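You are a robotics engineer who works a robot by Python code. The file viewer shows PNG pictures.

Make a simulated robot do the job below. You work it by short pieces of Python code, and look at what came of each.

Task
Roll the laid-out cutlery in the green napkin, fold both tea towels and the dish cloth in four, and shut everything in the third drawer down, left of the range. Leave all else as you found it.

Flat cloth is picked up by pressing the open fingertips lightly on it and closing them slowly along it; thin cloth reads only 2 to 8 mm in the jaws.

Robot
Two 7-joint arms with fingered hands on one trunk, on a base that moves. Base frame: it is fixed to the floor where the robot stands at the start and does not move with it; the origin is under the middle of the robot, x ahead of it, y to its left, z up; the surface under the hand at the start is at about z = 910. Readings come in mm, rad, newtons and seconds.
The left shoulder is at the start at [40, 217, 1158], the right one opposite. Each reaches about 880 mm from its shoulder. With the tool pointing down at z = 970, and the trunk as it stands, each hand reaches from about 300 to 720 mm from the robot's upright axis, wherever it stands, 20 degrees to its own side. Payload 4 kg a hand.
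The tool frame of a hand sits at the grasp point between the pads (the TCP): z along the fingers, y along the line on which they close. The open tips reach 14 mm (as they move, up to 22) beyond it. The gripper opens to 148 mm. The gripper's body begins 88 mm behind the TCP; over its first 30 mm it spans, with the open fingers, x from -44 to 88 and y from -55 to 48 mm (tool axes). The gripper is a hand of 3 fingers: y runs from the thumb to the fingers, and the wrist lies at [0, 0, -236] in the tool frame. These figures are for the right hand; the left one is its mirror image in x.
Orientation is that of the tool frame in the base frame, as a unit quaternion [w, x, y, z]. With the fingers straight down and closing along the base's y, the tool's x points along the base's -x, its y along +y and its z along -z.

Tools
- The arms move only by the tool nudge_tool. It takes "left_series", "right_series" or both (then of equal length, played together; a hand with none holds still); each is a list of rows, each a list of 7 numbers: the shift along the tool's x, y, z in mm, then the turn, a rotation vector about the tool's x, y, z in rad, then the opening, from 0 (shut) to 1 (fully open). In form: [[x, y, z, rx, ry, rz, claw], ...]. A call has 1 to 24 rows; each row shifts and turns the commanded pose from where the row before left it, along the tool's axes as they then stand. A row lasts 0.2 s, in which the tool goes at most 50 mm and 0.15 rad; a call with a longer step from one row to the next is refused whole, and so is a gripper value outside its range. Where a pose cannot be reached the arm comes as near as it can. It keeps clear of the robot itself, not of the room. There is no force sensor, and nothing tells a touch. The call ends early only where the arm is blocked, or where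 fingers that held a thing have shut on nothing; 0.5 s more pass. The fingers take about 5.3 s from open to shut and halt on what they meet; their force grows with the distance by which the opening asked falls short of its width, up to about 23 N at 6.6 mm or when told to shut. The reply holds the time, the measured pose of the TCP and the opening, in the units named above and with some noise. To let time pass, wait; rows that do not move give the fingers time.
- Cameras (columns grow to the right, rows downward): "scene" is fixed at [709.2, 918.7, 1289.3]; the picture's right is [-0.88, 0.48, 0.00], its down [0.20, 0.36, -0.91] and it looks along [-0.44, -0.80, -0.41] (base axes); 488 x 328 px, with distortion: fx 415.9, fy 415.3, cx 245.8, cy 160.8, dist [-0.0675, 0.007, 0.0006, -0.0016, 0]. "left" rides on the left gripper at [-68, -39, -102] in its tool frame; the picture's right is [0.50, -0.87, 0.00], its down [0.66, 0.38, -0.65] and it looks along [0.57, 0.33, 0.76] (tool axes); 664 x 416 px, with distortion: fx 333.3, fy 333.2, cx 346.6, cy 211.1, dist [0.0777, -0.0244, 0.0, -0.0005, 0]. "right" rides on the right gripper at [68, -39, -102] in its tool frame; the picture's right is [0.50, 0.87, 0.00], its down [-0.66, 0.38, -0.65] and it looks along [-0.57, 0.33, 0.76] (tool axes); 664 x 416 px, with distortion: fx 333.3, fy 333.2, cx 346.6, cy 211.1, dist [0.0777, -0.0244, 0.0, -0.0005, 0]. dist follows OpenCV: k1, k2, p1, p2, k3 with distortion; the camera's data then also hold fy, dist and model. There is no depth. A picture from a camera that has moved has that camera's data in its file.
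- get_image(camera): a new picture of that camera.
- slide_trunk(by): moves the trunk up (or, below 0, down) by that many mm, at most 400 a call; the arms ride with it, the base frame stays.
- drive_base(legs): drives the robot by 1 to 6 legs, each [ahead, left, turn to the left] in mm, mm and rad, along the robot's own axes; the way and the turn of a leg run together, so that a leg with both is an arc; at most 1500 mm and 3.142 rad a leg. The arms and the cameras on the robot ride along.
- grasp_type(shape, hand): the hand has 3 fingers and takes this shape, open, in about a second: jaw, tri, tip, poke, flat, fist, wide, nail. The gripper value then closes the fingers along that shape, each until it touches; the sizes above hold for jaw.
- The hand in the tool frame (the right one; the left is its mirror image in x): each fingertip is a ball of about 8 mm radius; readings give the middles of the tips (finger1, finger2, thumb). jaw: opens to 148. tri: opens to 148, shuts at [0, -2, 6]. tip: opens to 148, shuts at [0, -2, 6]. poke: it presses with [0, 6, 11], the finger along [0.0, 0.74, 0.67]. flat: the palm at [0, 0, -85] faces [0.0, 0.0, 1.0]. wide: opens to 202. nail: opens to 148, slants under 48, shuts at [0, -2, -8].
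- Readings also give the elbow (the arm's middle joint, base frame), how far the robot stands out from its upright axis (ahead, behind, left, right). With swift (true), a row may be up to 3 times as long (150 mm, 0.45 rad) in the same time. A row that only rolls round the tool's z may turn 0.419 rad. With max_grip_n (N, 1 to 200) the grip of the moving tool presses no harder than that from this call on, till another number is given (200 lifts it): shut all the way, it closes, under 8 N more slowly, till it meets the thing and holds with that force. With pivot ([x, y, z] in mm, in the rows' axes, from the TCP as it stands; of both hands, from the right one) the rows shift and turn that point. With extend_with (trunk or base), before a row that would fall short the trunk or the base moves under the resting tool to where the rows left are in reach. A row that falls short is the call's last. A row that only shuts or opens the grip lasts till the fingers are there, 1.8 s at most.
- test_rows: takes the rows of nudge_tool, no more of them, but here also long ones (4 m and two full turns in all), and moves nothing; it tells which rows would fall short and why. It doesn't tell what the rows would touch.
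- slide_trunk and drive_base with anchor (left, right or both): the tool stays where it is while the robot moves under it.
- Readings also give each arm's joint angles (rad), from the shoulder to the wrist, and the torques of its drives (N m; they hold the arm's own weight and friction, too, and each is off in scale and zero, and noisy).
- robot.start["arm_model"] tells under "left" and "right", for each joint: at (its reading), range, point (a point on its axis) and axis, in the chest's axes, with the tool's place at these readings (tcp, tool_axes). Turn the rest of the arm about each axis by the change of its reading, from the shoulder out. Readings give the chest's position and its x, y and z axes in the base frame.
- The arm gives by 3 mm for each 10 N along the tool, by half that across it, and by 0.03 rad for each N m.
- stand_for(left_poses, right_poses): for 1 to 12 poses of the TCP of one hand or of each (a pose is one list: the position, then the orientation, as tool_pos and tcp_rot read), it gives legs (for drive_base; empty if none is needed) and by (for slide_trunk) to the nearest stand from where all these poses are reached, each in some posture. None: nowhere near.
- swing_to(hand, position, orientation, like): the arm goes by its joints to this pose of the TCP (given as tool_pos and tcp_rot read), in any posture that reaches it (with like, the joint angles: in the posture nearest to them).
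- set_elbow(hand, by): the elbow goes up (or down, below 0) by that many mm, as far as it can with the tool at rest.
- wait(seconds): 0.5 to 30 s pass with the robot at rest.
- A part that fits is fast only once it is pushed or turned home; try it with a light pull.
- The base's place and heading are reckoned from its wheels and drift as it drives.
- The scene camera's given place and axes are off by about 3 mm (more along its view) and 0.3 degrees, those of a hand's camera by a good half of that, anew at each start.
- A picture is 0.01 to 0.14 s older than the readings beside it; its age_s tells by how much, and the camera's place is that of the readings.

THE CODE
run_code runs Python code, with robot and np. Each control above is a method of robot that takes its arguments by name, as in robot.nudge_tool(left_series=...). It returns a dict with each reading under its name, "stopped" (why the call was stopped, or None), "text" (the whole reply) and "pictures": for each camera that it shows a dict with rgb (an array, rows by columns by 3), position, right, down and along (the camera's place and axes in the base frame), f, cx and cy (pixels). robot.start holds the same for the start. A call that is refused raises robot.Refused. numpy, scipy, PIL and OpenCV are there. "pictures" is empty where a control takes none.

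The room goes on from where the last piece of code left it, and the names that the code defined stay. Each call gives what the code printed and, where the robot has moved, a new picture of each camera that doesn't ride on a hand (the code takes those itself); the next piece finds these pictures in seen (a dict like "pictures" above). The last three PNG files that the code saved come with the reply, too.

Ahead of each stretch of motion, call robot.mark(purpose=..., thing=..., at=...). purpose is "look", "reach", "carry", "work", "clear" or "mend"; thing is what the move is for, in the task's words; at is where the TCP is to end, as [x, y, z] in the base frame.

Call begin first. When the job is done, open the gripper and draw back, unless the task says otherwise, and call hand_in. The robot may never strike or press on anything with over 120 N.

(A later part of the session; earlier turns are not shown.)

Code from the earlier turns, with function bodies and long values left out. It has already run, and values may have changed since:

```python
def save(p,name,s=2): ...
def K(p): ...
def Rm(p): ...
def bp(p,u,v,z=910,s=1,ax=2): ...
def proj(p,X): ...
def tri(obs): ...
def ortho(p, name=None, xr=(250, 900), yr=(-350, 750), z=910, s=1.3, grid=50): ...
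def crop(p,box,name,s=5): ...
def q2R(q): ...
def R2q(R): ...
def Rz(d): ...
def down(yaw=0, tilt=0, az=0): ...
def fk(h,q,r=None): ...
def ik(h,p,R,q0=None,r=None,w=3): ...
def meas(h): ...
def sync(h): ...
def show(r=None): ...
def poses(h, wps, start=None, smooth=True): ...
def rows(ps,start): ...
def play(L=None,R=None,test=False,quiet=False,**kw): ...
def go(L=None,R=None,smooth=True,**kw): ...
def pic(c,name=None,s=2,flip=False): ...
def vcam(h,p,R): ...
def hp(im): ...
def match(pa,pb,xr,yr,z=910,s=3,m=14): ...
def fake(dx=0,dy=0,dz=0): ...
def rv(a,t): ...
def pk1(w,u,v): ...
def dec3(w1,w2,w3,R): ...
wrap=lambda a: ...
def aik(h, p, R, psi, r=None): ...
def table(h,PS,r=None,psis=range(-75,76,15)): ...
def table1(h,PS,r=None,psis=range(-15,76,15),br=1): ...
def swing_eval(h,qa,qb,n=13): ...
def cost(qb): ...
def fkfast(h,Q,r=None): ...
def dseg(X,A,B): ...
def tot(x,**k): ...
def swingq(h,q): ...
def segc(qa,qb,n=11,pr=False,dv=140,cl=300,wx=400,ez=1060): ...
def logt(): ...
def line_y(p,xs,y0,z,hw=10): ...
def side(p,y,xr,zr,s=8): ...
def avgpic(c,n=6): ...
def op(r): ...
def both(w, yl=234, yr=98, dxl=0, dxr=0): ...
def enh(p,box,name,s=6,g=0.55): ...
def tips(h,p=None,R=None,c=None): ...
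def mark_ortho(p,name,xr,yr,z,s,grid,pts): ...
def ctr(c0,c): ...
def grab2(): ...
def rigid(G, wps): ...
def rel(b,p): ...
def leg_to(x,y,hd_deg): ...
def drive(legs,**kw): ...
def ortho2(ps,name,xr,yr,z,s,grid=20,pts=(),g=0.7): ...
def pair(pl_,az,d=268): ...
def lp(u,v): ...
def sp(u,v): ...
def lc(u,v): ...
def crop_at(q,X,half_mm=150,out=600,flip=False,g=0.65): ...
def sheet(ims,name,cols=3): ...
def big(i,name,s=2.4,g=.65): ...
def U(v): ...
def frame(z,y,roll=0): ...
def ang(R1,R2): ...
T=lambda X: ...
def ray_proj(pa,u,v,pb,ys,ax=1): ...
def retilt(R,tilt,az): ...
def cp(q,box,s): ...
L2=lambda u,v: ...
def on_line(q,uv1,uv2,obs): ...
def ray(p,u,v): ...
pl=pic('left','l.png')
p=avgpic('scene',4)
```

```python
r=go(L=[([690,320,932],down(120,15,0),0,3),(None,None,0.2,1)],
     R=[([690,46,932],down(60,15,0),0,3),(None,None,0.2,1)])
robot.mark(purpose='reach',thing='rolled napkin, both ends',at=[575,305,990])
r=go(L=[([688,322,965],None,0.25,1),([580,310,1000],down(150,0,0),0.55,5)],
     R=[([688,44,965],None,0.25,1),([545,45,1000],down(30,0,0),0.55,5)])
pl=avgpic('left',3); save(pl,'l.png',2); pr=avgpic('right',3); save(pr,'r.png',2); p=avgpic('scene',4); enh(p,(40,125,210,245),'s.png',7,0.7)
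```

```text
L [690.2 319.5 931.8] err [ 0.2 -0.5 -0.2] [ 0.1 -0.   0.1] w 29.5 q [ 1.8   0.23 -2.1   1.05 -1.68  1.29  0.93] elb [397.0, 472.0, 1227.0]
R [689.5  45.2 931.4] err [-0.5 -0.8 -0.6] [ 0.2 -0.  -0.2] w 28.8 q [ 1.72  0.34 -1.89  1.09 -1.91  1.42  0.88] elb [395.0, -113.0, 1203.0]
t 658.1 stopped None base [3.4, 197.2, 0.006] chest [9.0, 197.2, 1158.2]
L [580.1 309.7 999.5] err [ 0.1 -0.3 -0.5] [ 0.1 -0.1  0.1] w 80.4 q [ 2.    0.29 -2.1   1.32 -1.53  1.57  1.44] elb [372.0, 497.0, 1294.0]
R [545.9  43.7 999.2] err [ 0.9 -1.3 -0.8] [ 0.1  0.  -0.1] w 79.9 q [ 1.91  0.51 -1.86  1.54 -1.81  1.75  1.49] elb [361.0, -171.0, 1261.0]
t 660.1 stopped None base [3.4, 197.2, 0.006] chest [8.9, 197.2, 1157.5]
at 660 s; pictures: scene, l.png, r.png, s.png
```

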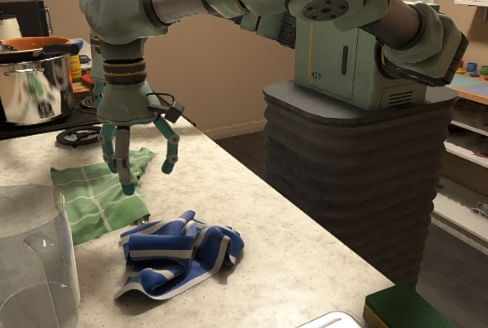

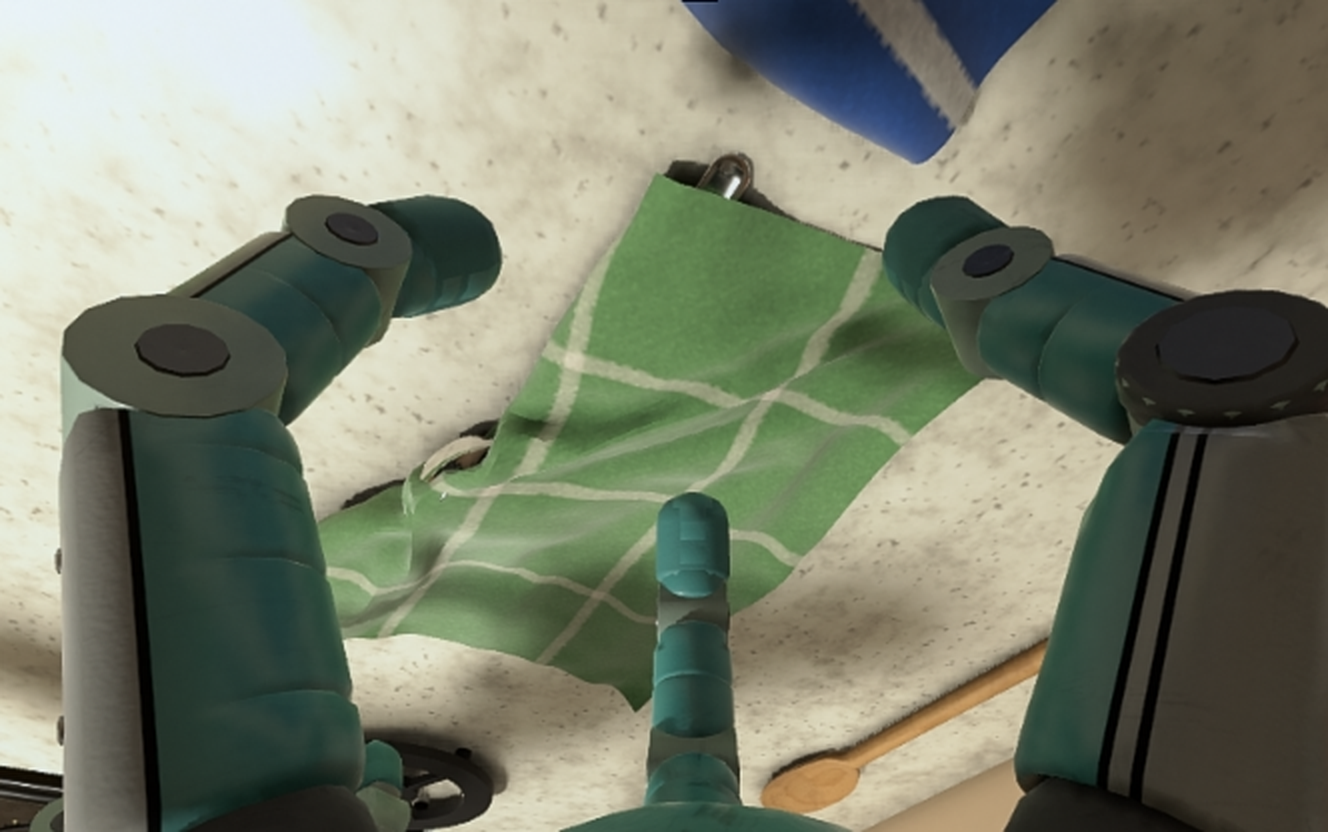

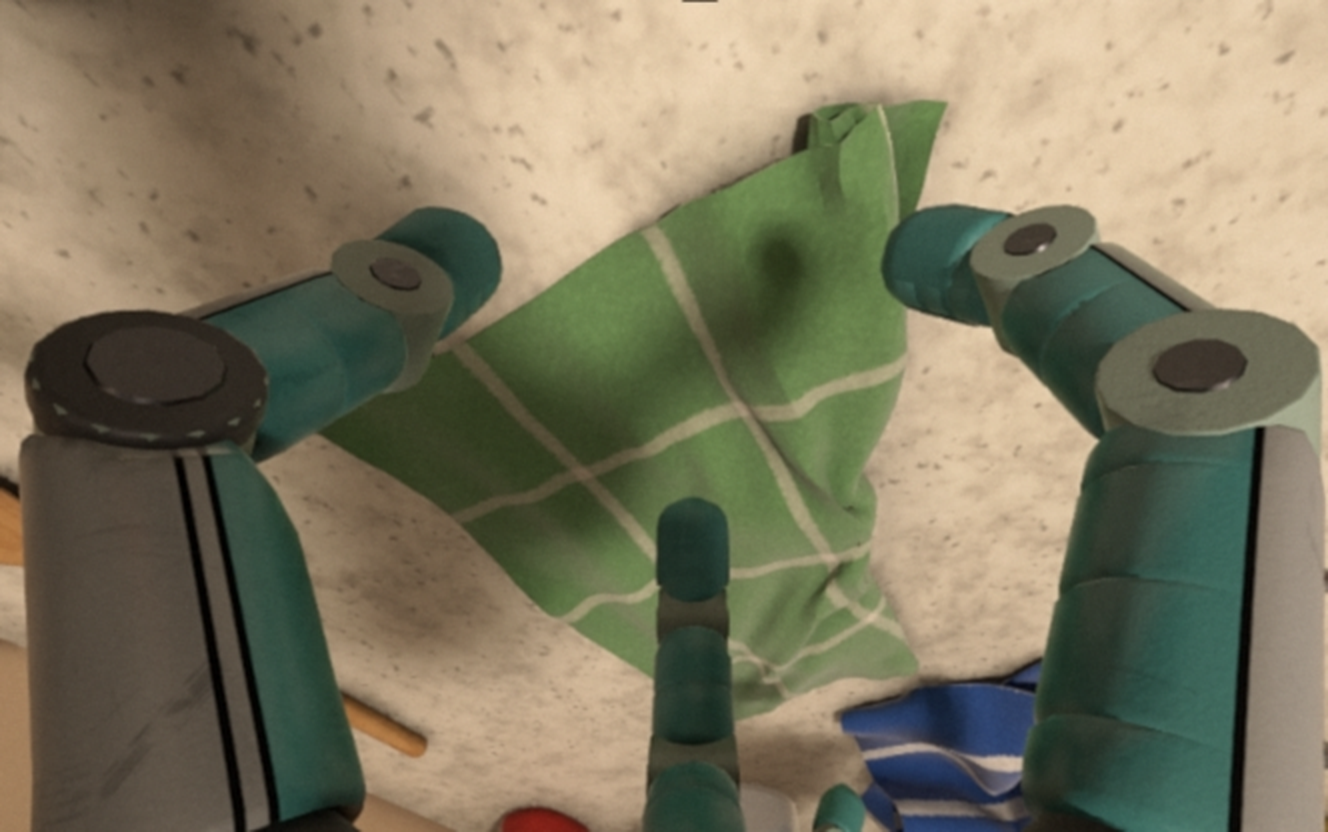

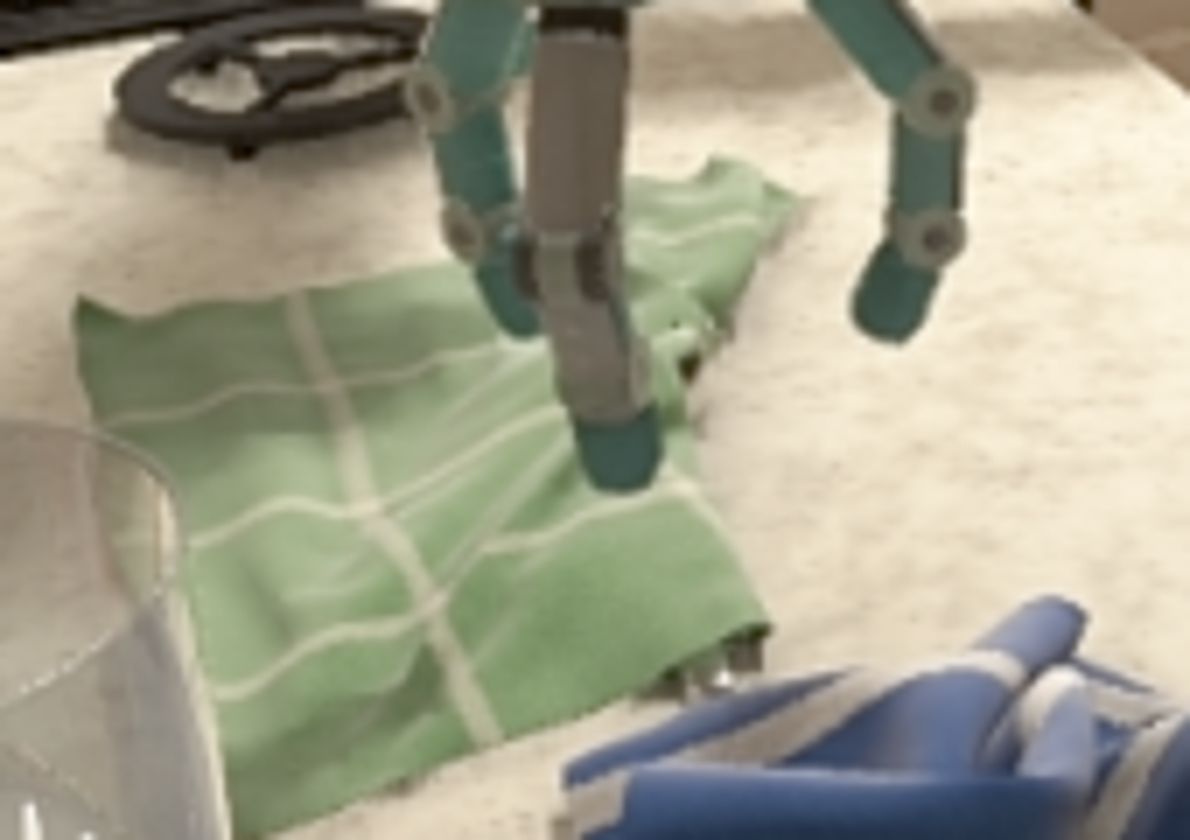

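```python
ortho2([pr],'o.png',(450,720),(0,350),928,3.6,grid=20,g=0.9)
ortho2([pl],'o2.png',(450,720),(0,350),928,3.6,grid=20,g=0.9)
sc=cp(p,(40,125),7)
print('corner',tri([(pr,946,102,2),sc(808,203)]),'bunch',tri([(pr,822,112,2),sc(715,160)]))
print('fork end',tri([(pl,733,156,2),sc(722,680)]),'fold end',tri([(pl,657,173,2),sc(772,628)]))
print('tsp',tri([(pl,465,460,2),sc(688,365)]))
for uv,uv2 in [((570,360),(880,612)),((505,490),(832,560)),((440,568),(738,407)),((770,397),(770,672)),((595,598),(585,475))]:
    print('cross',tri([(pl,*uv,2),(pr,*uv2,2)]))
```

```text
corner (array([472.8 ,  56.55, 911.36]), [3.2, 3.2]) bunch (array([499.48,  37.9 , 925.24]), [5.5, 5.5])
fork end (array([580.18, 328.7 , 916.77]), [3.2, 3.2]) fold end (array([564.  , 315.22, 918.85]), [3.4, 3.4])
tsp (array([551.38, 207.39, 940.28]), [3.1, 3.1])
cross (array([568.08, 249.79, 926.09]), [1.9, 1.9])
cross (array([569.18, 192.04, 935.2 ]), [2.0, 2.0])
cross (array([567.28, 113.65, 920.27]), [0.5, 0.5])
cross (array([632.61, 270.34, 927.67]), [0.9, 0.9])
cross (array([638.01, 118.42, 914.83]), [0.3, 0.3])
at 660 s; pictures: o.png, o2.png
```

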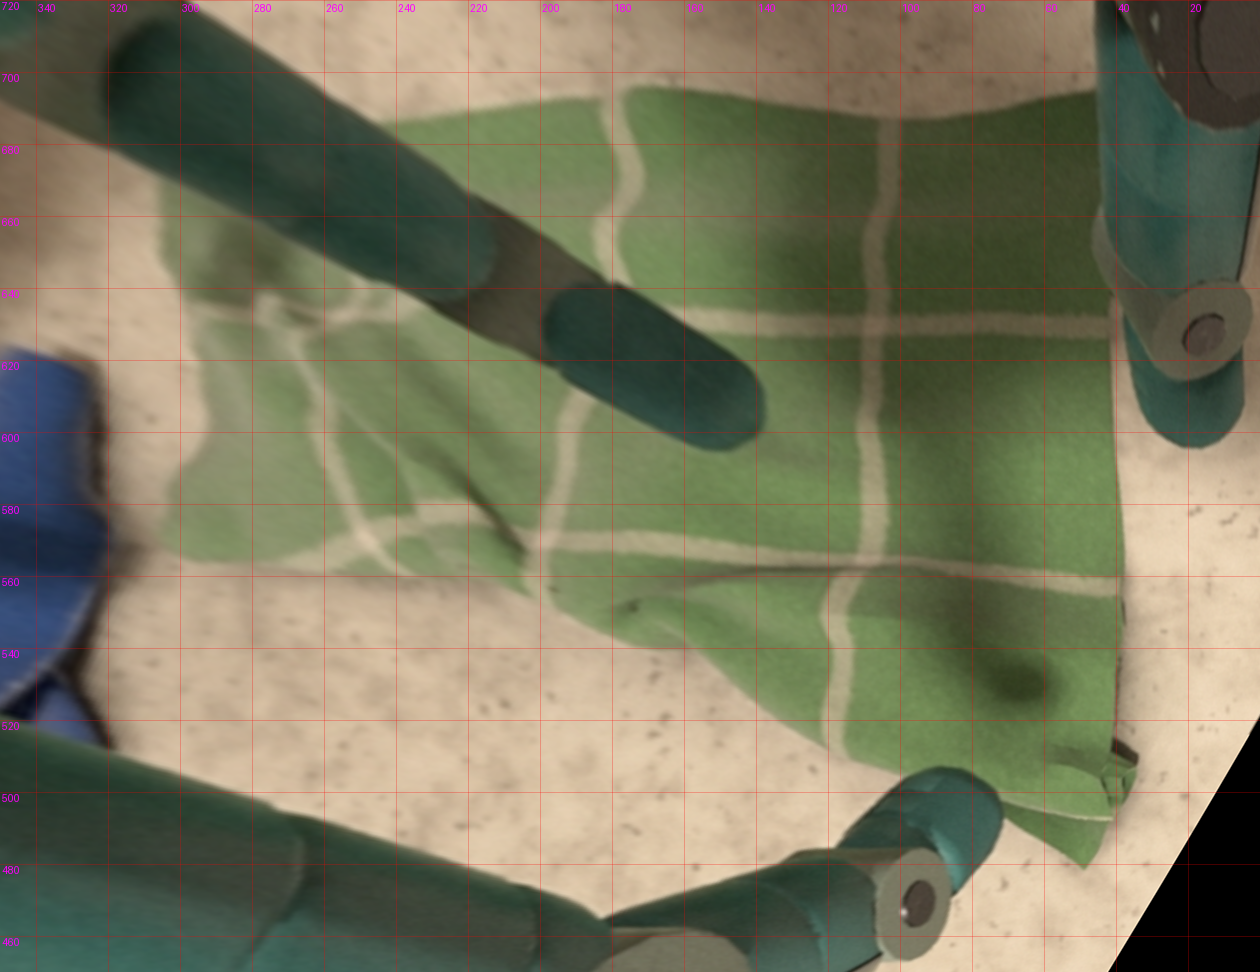

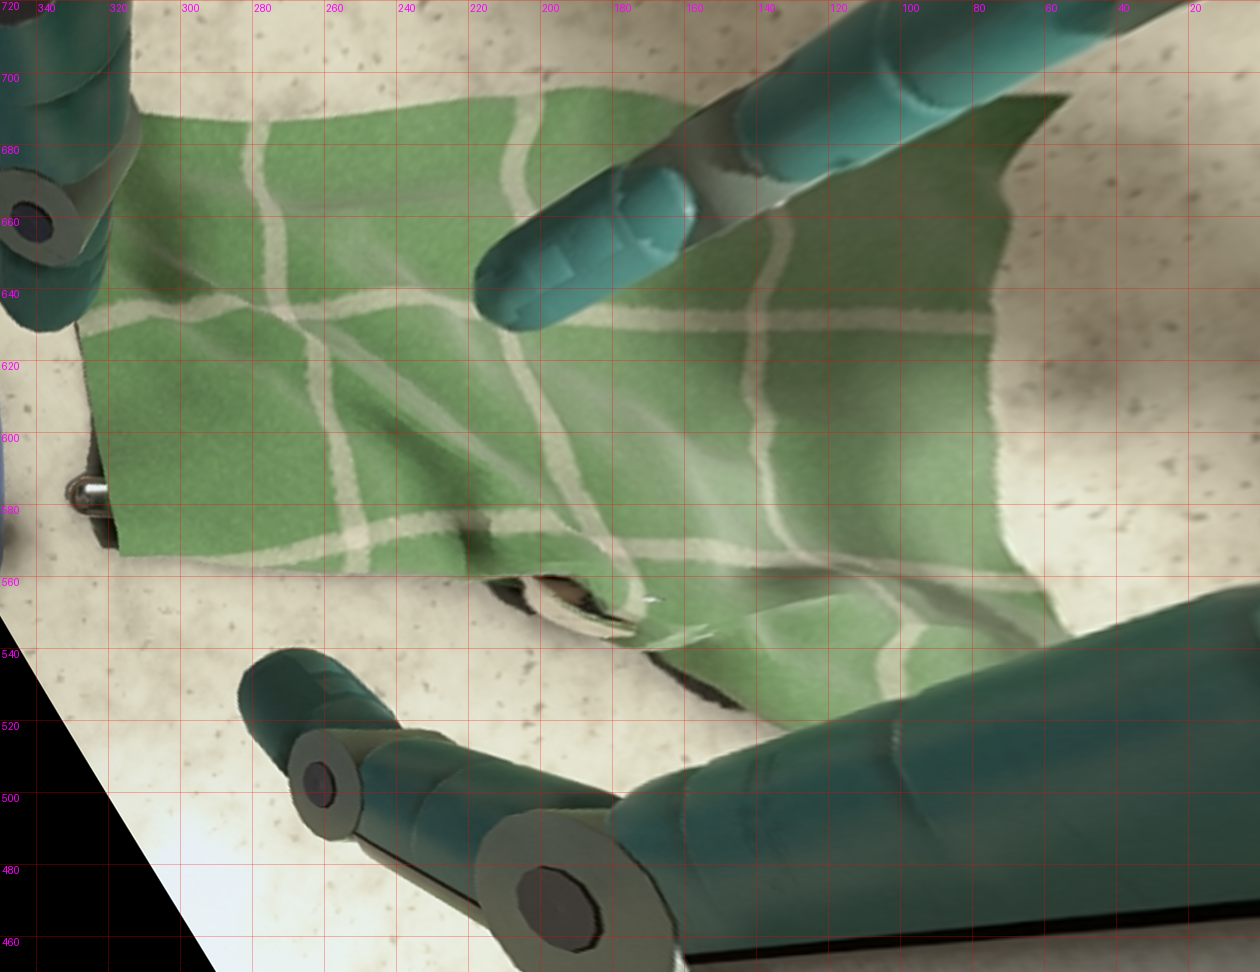

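```python
Lw=[([629,305,965],down(180,12,90),0.42,4),([629,305,930],None,0.41,3),([621,302,928],down(180,7,90),0.27,3),([611,298,926.5],down(180,0,0),0.08,4),(None,None,0,1)]
Rw=[([513,41,965],down(0,0,0),0.42,4),([513,41,927],None,0.41,3),([511,45,926.5],None,0.27,3),([508,50,926.5],None,0.08,4),(None,None,0,1)]
for w in Lw[1:4]: print(tips('left',np.array(w[0],float),w[1] if w[1] is not None else down(180,12,90),w[2]).round(0).tolist())
r=go(L=Lw,R=Rw,max_grip_n=9)
pl=pic('left','l.png'); pr=pic('right','r.png'); p=avgpic('scene',4); enh(p,(40,125,210,245),'s.png',7,0.7)
```

```text
[[662.0, 287.0, 920.0], [596.0, 287.0, 920.0], [629.0, 344.0, 932.0]]
[[645.0, 289.0, 920.0], [597.0, 289.0, 920.0], [621.0, 331.0, 925.0]]
[[623.0, 291.0, 920.0], [599.0, 291.0, 920.0], [611.0, 312.0, 920.0]]
L [610.9 297.1 926.5] err [-0.1 -0.9  0. ] [ 0.1 -0.2  0. ] w 12.2 q [ 1.81  0.23 -2.06  1.15 -1.62  1.53  1.93] elb [396.0, 472.0, 1231.0]
R [507.7  48.4 925.9] err [-0.3 -1.6 -0.6] [0.1 0.1 0.1] w 12.7 q [ 1.77  0.56 -1.84  1.75 -1.93  1.65  2.23] elb [363.0, -189.0, 1214.0]
t 664.1 stopped None base [3.4, 197.2, 0.006] chest [8.5, 197.0, 1158.0]
at 664 s; pictures: scene, l.png, r.png, s.png
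```

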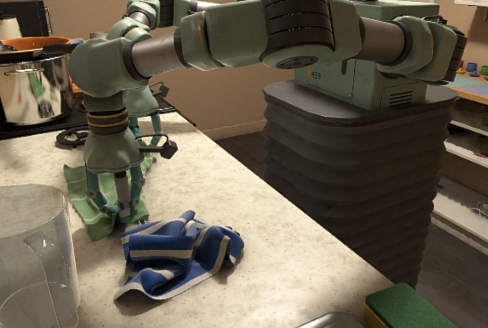

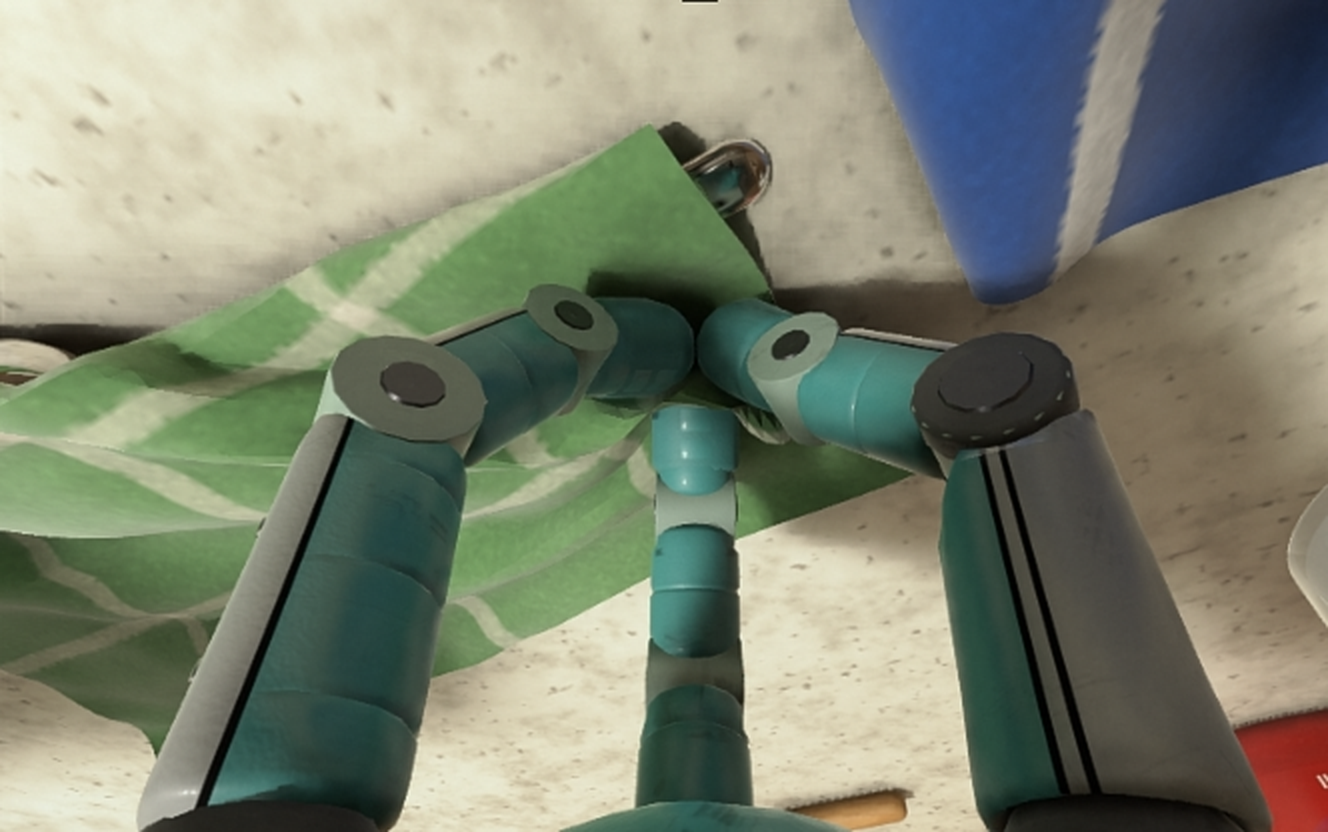

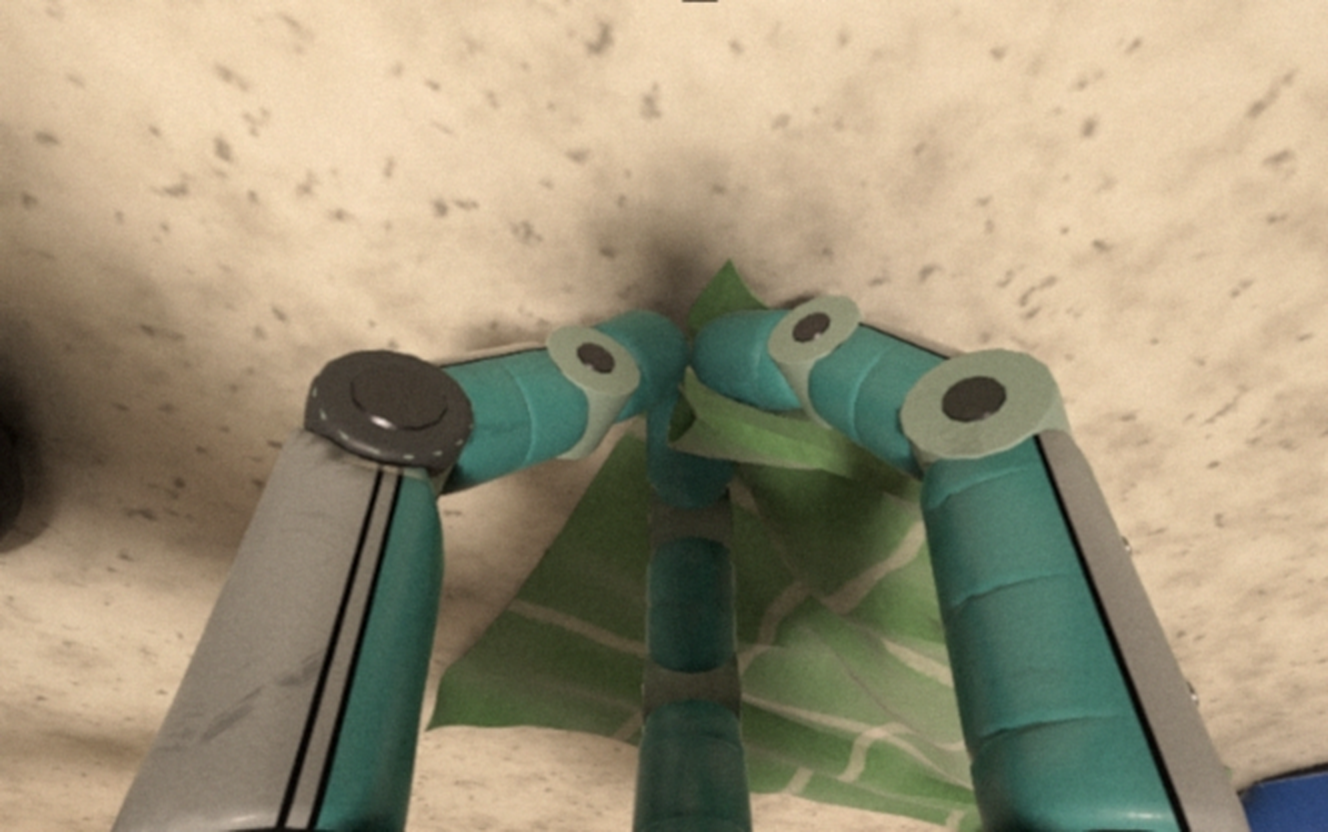

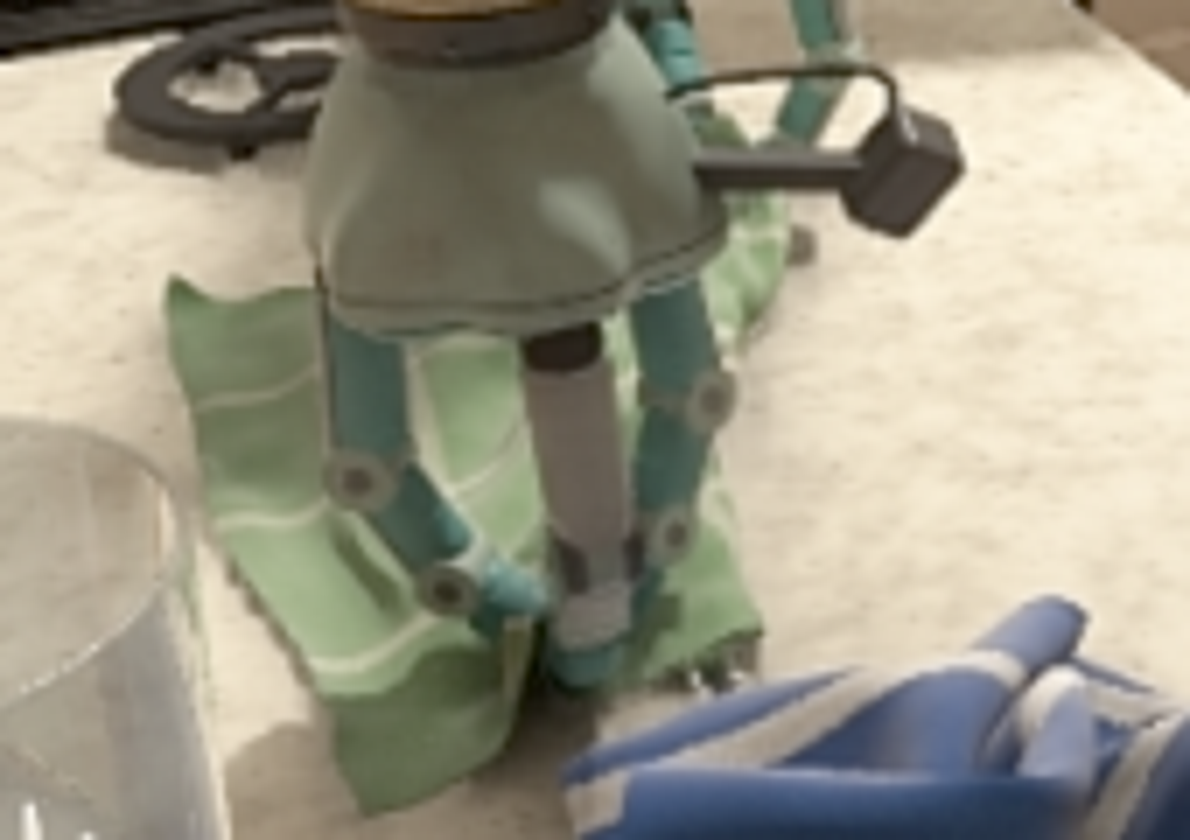

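```python
robot.mark(purpose='carry',thing='rolled napkin',at=[520,300,1020])
r=go(L=[([610,301,950],None,0,2),([560,312,1015],down(190,0,0),0,4)],
     R=[([506,47,950],None,0,2),([515,42,1015],down(10,0,0),0,4)],max_grip_n=14)
pl=pic('left','l.png'); pr=pic('right','r.png'); p=avgpic('scene',4); enh(p,(60,95,230,235),'s.png',7,0.7)
```

```text
L [ 559.7  311.8 1015.1] err [-0.3 -0.2  0.1] [-0.   0.2 -0. ] w 10.6 q [ 2.01  0.35 -2.02  1.41 -1.6   1.64  2.17] elb [366.0, 514.0, 1297.0]
R [ 514.3   40.5 1014.9] err [-0.7 -1.5 -0.1] [ 0.3  0.  -0.2] w 11.5 q [ 1.94  0.56 -1.83  1.68 -1.83  1.79  1.91] elb [349.0, -189.0, 1268.0]
t 666.0 stopped None base [3.4, 197.2, 0.006] chest [7.9, 197.1, 1158.0]
at 669 s; pictures: scene, l.png, r.png, s.png
```

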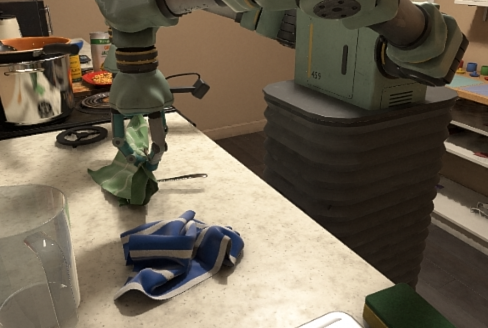

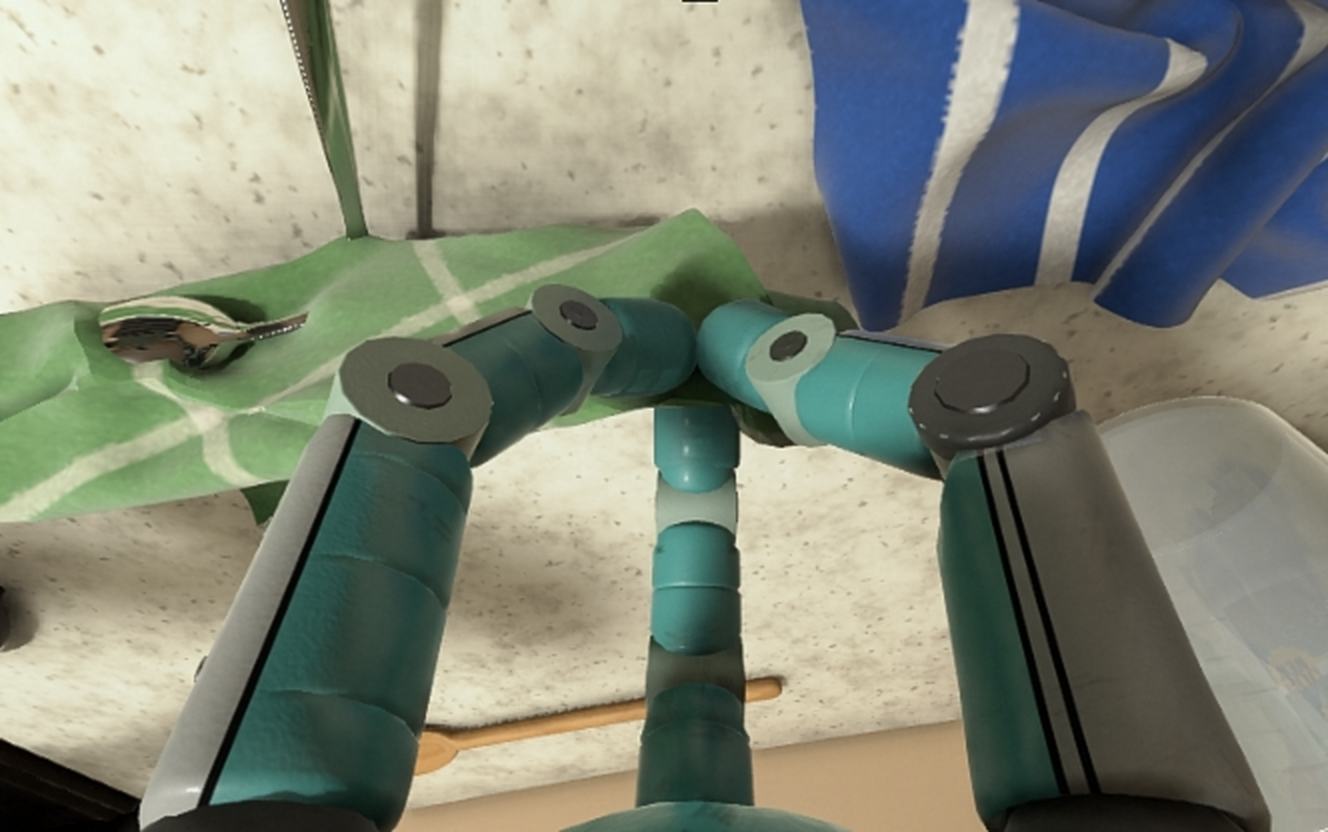

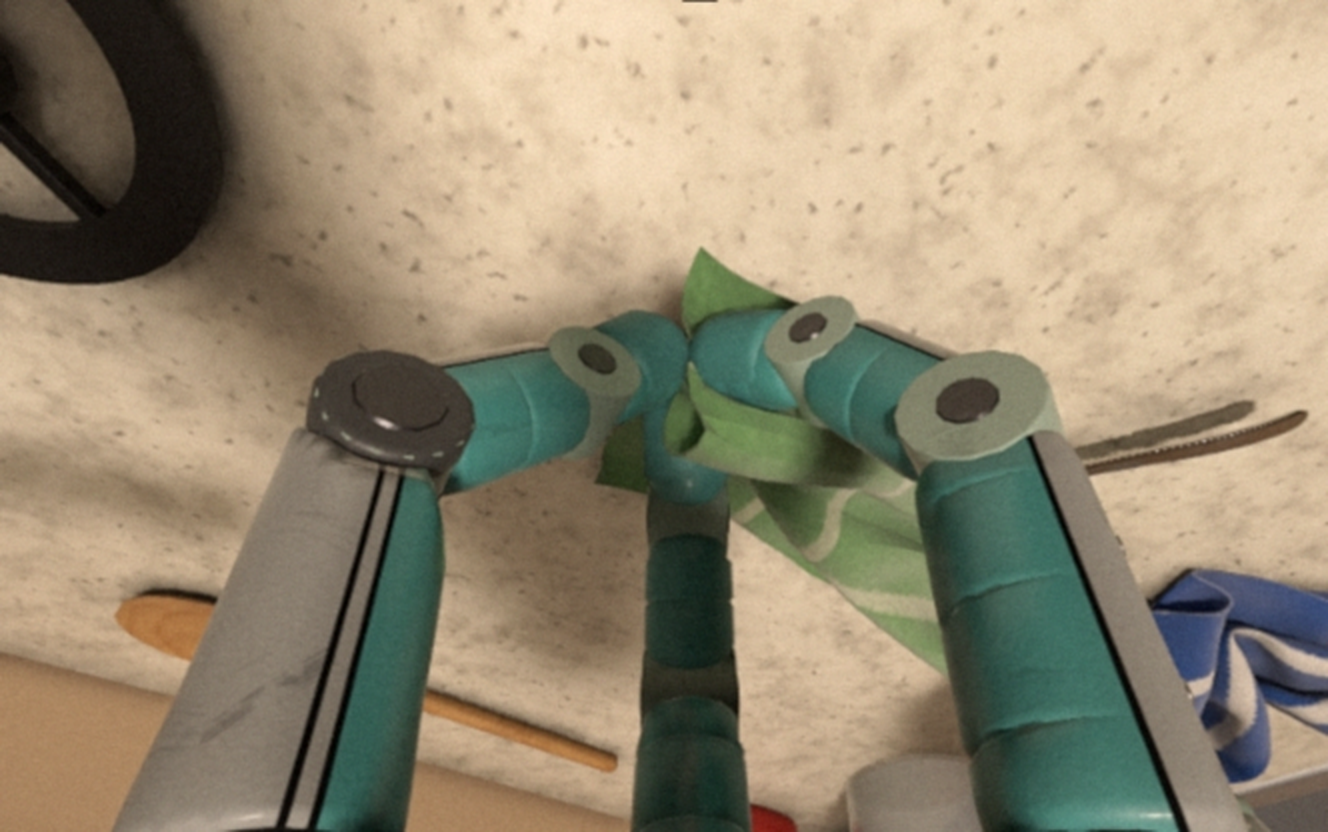

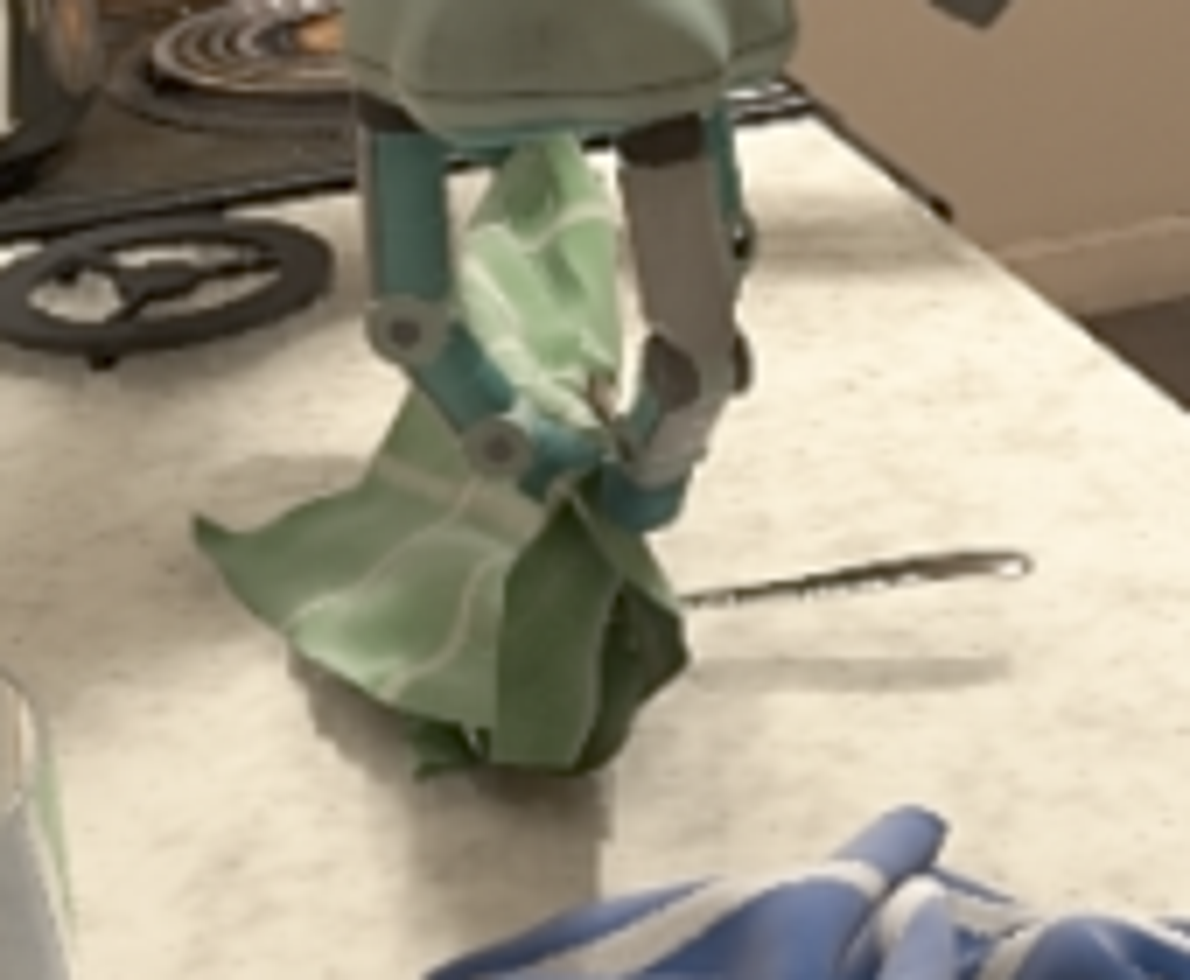

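```python
robot.mark(purpose='mend',thing='fork caught in the green napkin',at=[400,225,985])
r=go(L=[([520,305,975],down(180,0,0),0,5)],R=[([478,55,936],down(20,0,0),0,5),(None,None,0.2,1)])
r=go(R=[([474,50,975],None,0.25,2),([400,205,990],down(90,0,0),0.3,8)],swift=True)
pl=pic('left','l.png'); pr=avgpic('right',3); save(pr,'r.png',2); p=avgpic('scene',4); enh(p,(90,115,260,235),'s.png',7,0.7)
```

```text
L [519.3 304.3 975.5] err [-0.7 -0.7  0.5] [0.  0.1 0. ] w 10.6 q [ 1.97  0.4  -2.01  1.63 -1.66  1.53  2.22] elb [366.0, 532.0, 1282.0]
R [477.5  53.4 935.7] err [-0.5 -1.6 -0.3] [-0.1  0.3 -0.1] w 31.0 q [ 1.8   0.59 -1.84  1.87 -1.92  1.65  1.97] elb [357.0, -196.0, 1224.0]
t 671.6 stopped None base [3.4, 197.2, 0.006] chest [8.0, 197.1, 1158.0]
L [519.4 304.5 975.6] err [-0.6 -0.5  0.6] [0.  0.1 0. ] w 10.3 q [ 1.97  0.4  -2.01  1.63 -1.66  1.53  2.22] elb [366.0, 531.0, 1282.0]
R [400.  204.4 990.4] err [ 0.  -0.6  0.4] [ 0.2 -0.   0.1] w 44.6 q [ 1.92  0.23 -1.75  1.93 -1.77  1.62  1.16] elb [386.0, -71.0, 1278.0]
t 674.5 stopped None base [3.4, 197.2, 0.006] chest [8.0, 197.5, 1157.7]
at 678 s; pictures: scene, l.png, r.png, s.png
```

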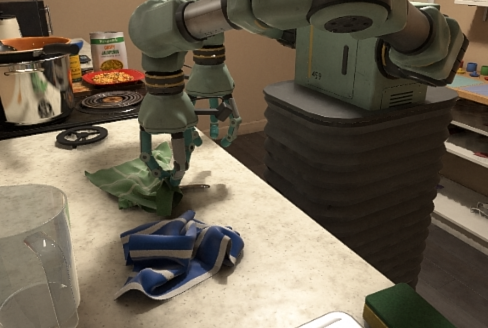

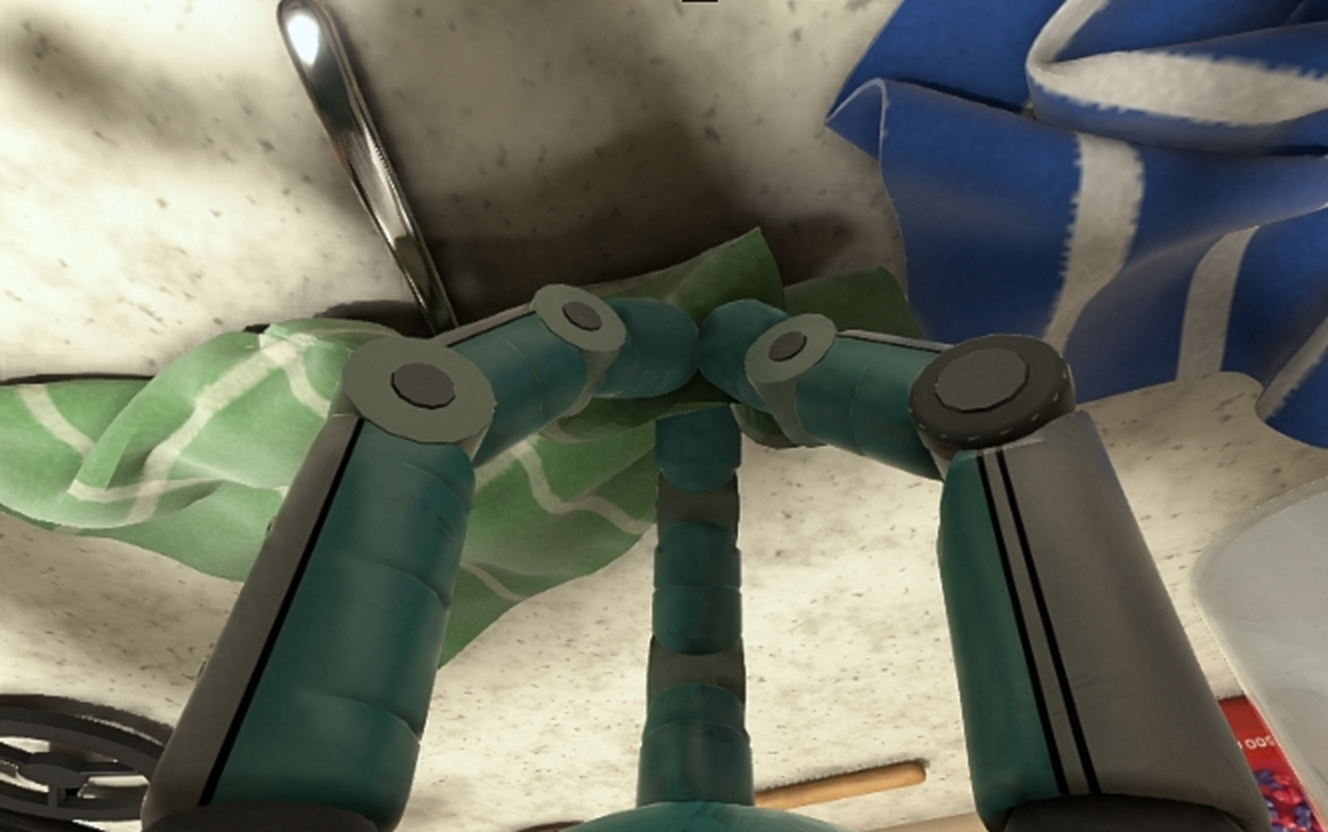

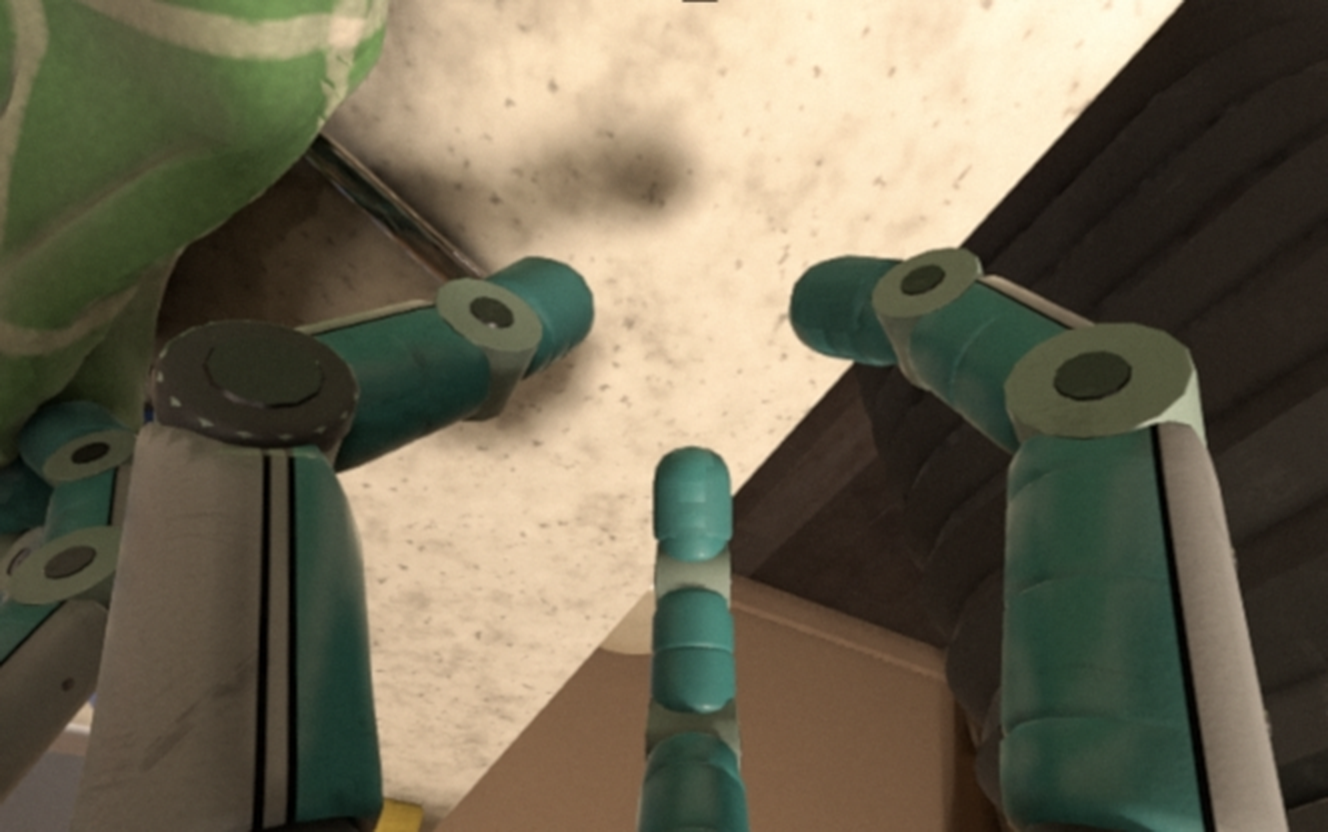

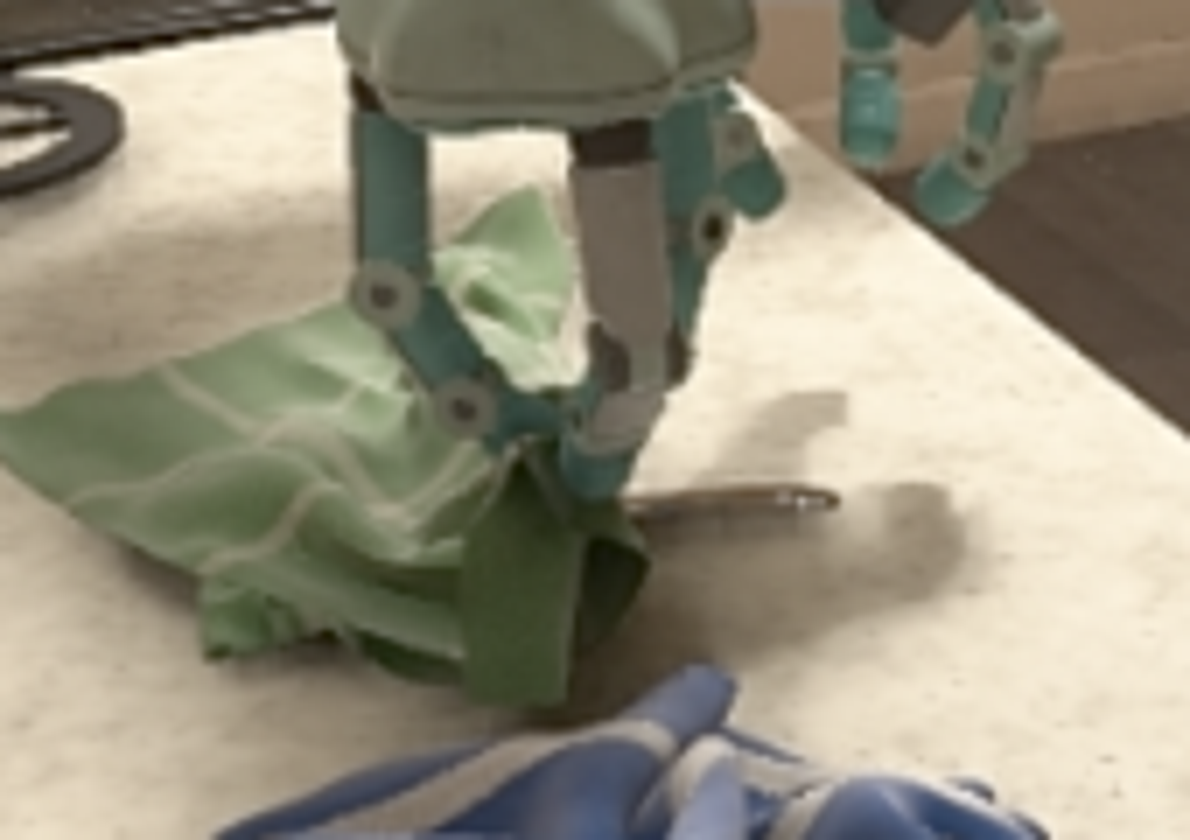

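```python
sc=cp(p,(90,115),7)
print('end',tri([(pl,296,-2,2),sc(840,502)]))
nn=np.cross(ray(pr,315/2,148/2),ray(pr,468/2,275/2))
for uv in [(296,0),(310,50),(345,130),(385,210),(420,285),(445,330)]:
    d=ray(pl,uv[0]/2,uv[1]/2); o=np.array(pl['position'])
    t=(np.array(pr['position'])-o)@nn/(d@nn); print(uv,(o+t*d).round(1))
nn=np.cross(ray(p,90+830/7,115+502/7),ray(p,90+640/7,115+508/7))
for uv in [(296,0),(310,50),(345,130),(385,210),(420,285),(445,330)]:
    d=ray(pl,uv[0]/2,uv[1]/2); o=np.array(pl['position'])
    t=(np.array(p['position'])-o)@nn/(d@nn); print(uv,(o+t*d).round(1))
```

```text
end (array([431.14, 262.96, 913.88]), [4.3, 4.3])
(296, 0) [435.1 259.9 913. ]
(310, 50) [442.7 255.9 915. ]
(345, 130) [457.3 250.  916.2]
(385, 210) [474.8 243.6 916.6]
(420, 285) [493.9 236.3 917.4]
(445, 330) [507.7 231.7 917.1]
(296, 0) [434.9 259.  911.2]
(310, 50) [442.4 253.3 910.1]
(345, 130) [457.4 246.5 910.3]
(385, 210) [475.6 240.4 911.4]
(420, 285) [495.2 232.8 912.1]
(445, 330) [509.  229.2 913.5]
at 678 s; pictures: none, as the robot has not moved
```

```python
Rp=down(69,20,-21)
r=go(L=[([562,298,972],down(180,14,205),0,5)],
     R=[([440,250,958],Rp,0.0,7),([453,252,936],None,0,2),([453.5,252,923.5],None,0,3)],max_grip_n=23)
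pl=pic('left','l.png'); pr=pic('right','r.png')
```

```text
L [562.1 297.5 971.5] err [ 0.1 -0.5 -0.5] [ 0.1 -0.1  0.1] w 9.4 q [ 1.86  0.27 -2.03  1.13 -1.47  1.76  1.74] elb [390.0, 487.0, 1247.0]
R [452.  252.8 930.9] err [-1.5  0.8  7.4] [ 0.6  0.  -0.1] w 0.0 q [ 1.87 -0.03 -1.91  1.83 -2.14  1.62  1.74] elb [394.0, 20.0, 1258.0]
t 683.0 stopped None base [3.4, 197.2, 0.006] chest [5.8, 198.1, 1157.8]
at 684 s; pictures: scene, l.png, r.png
```

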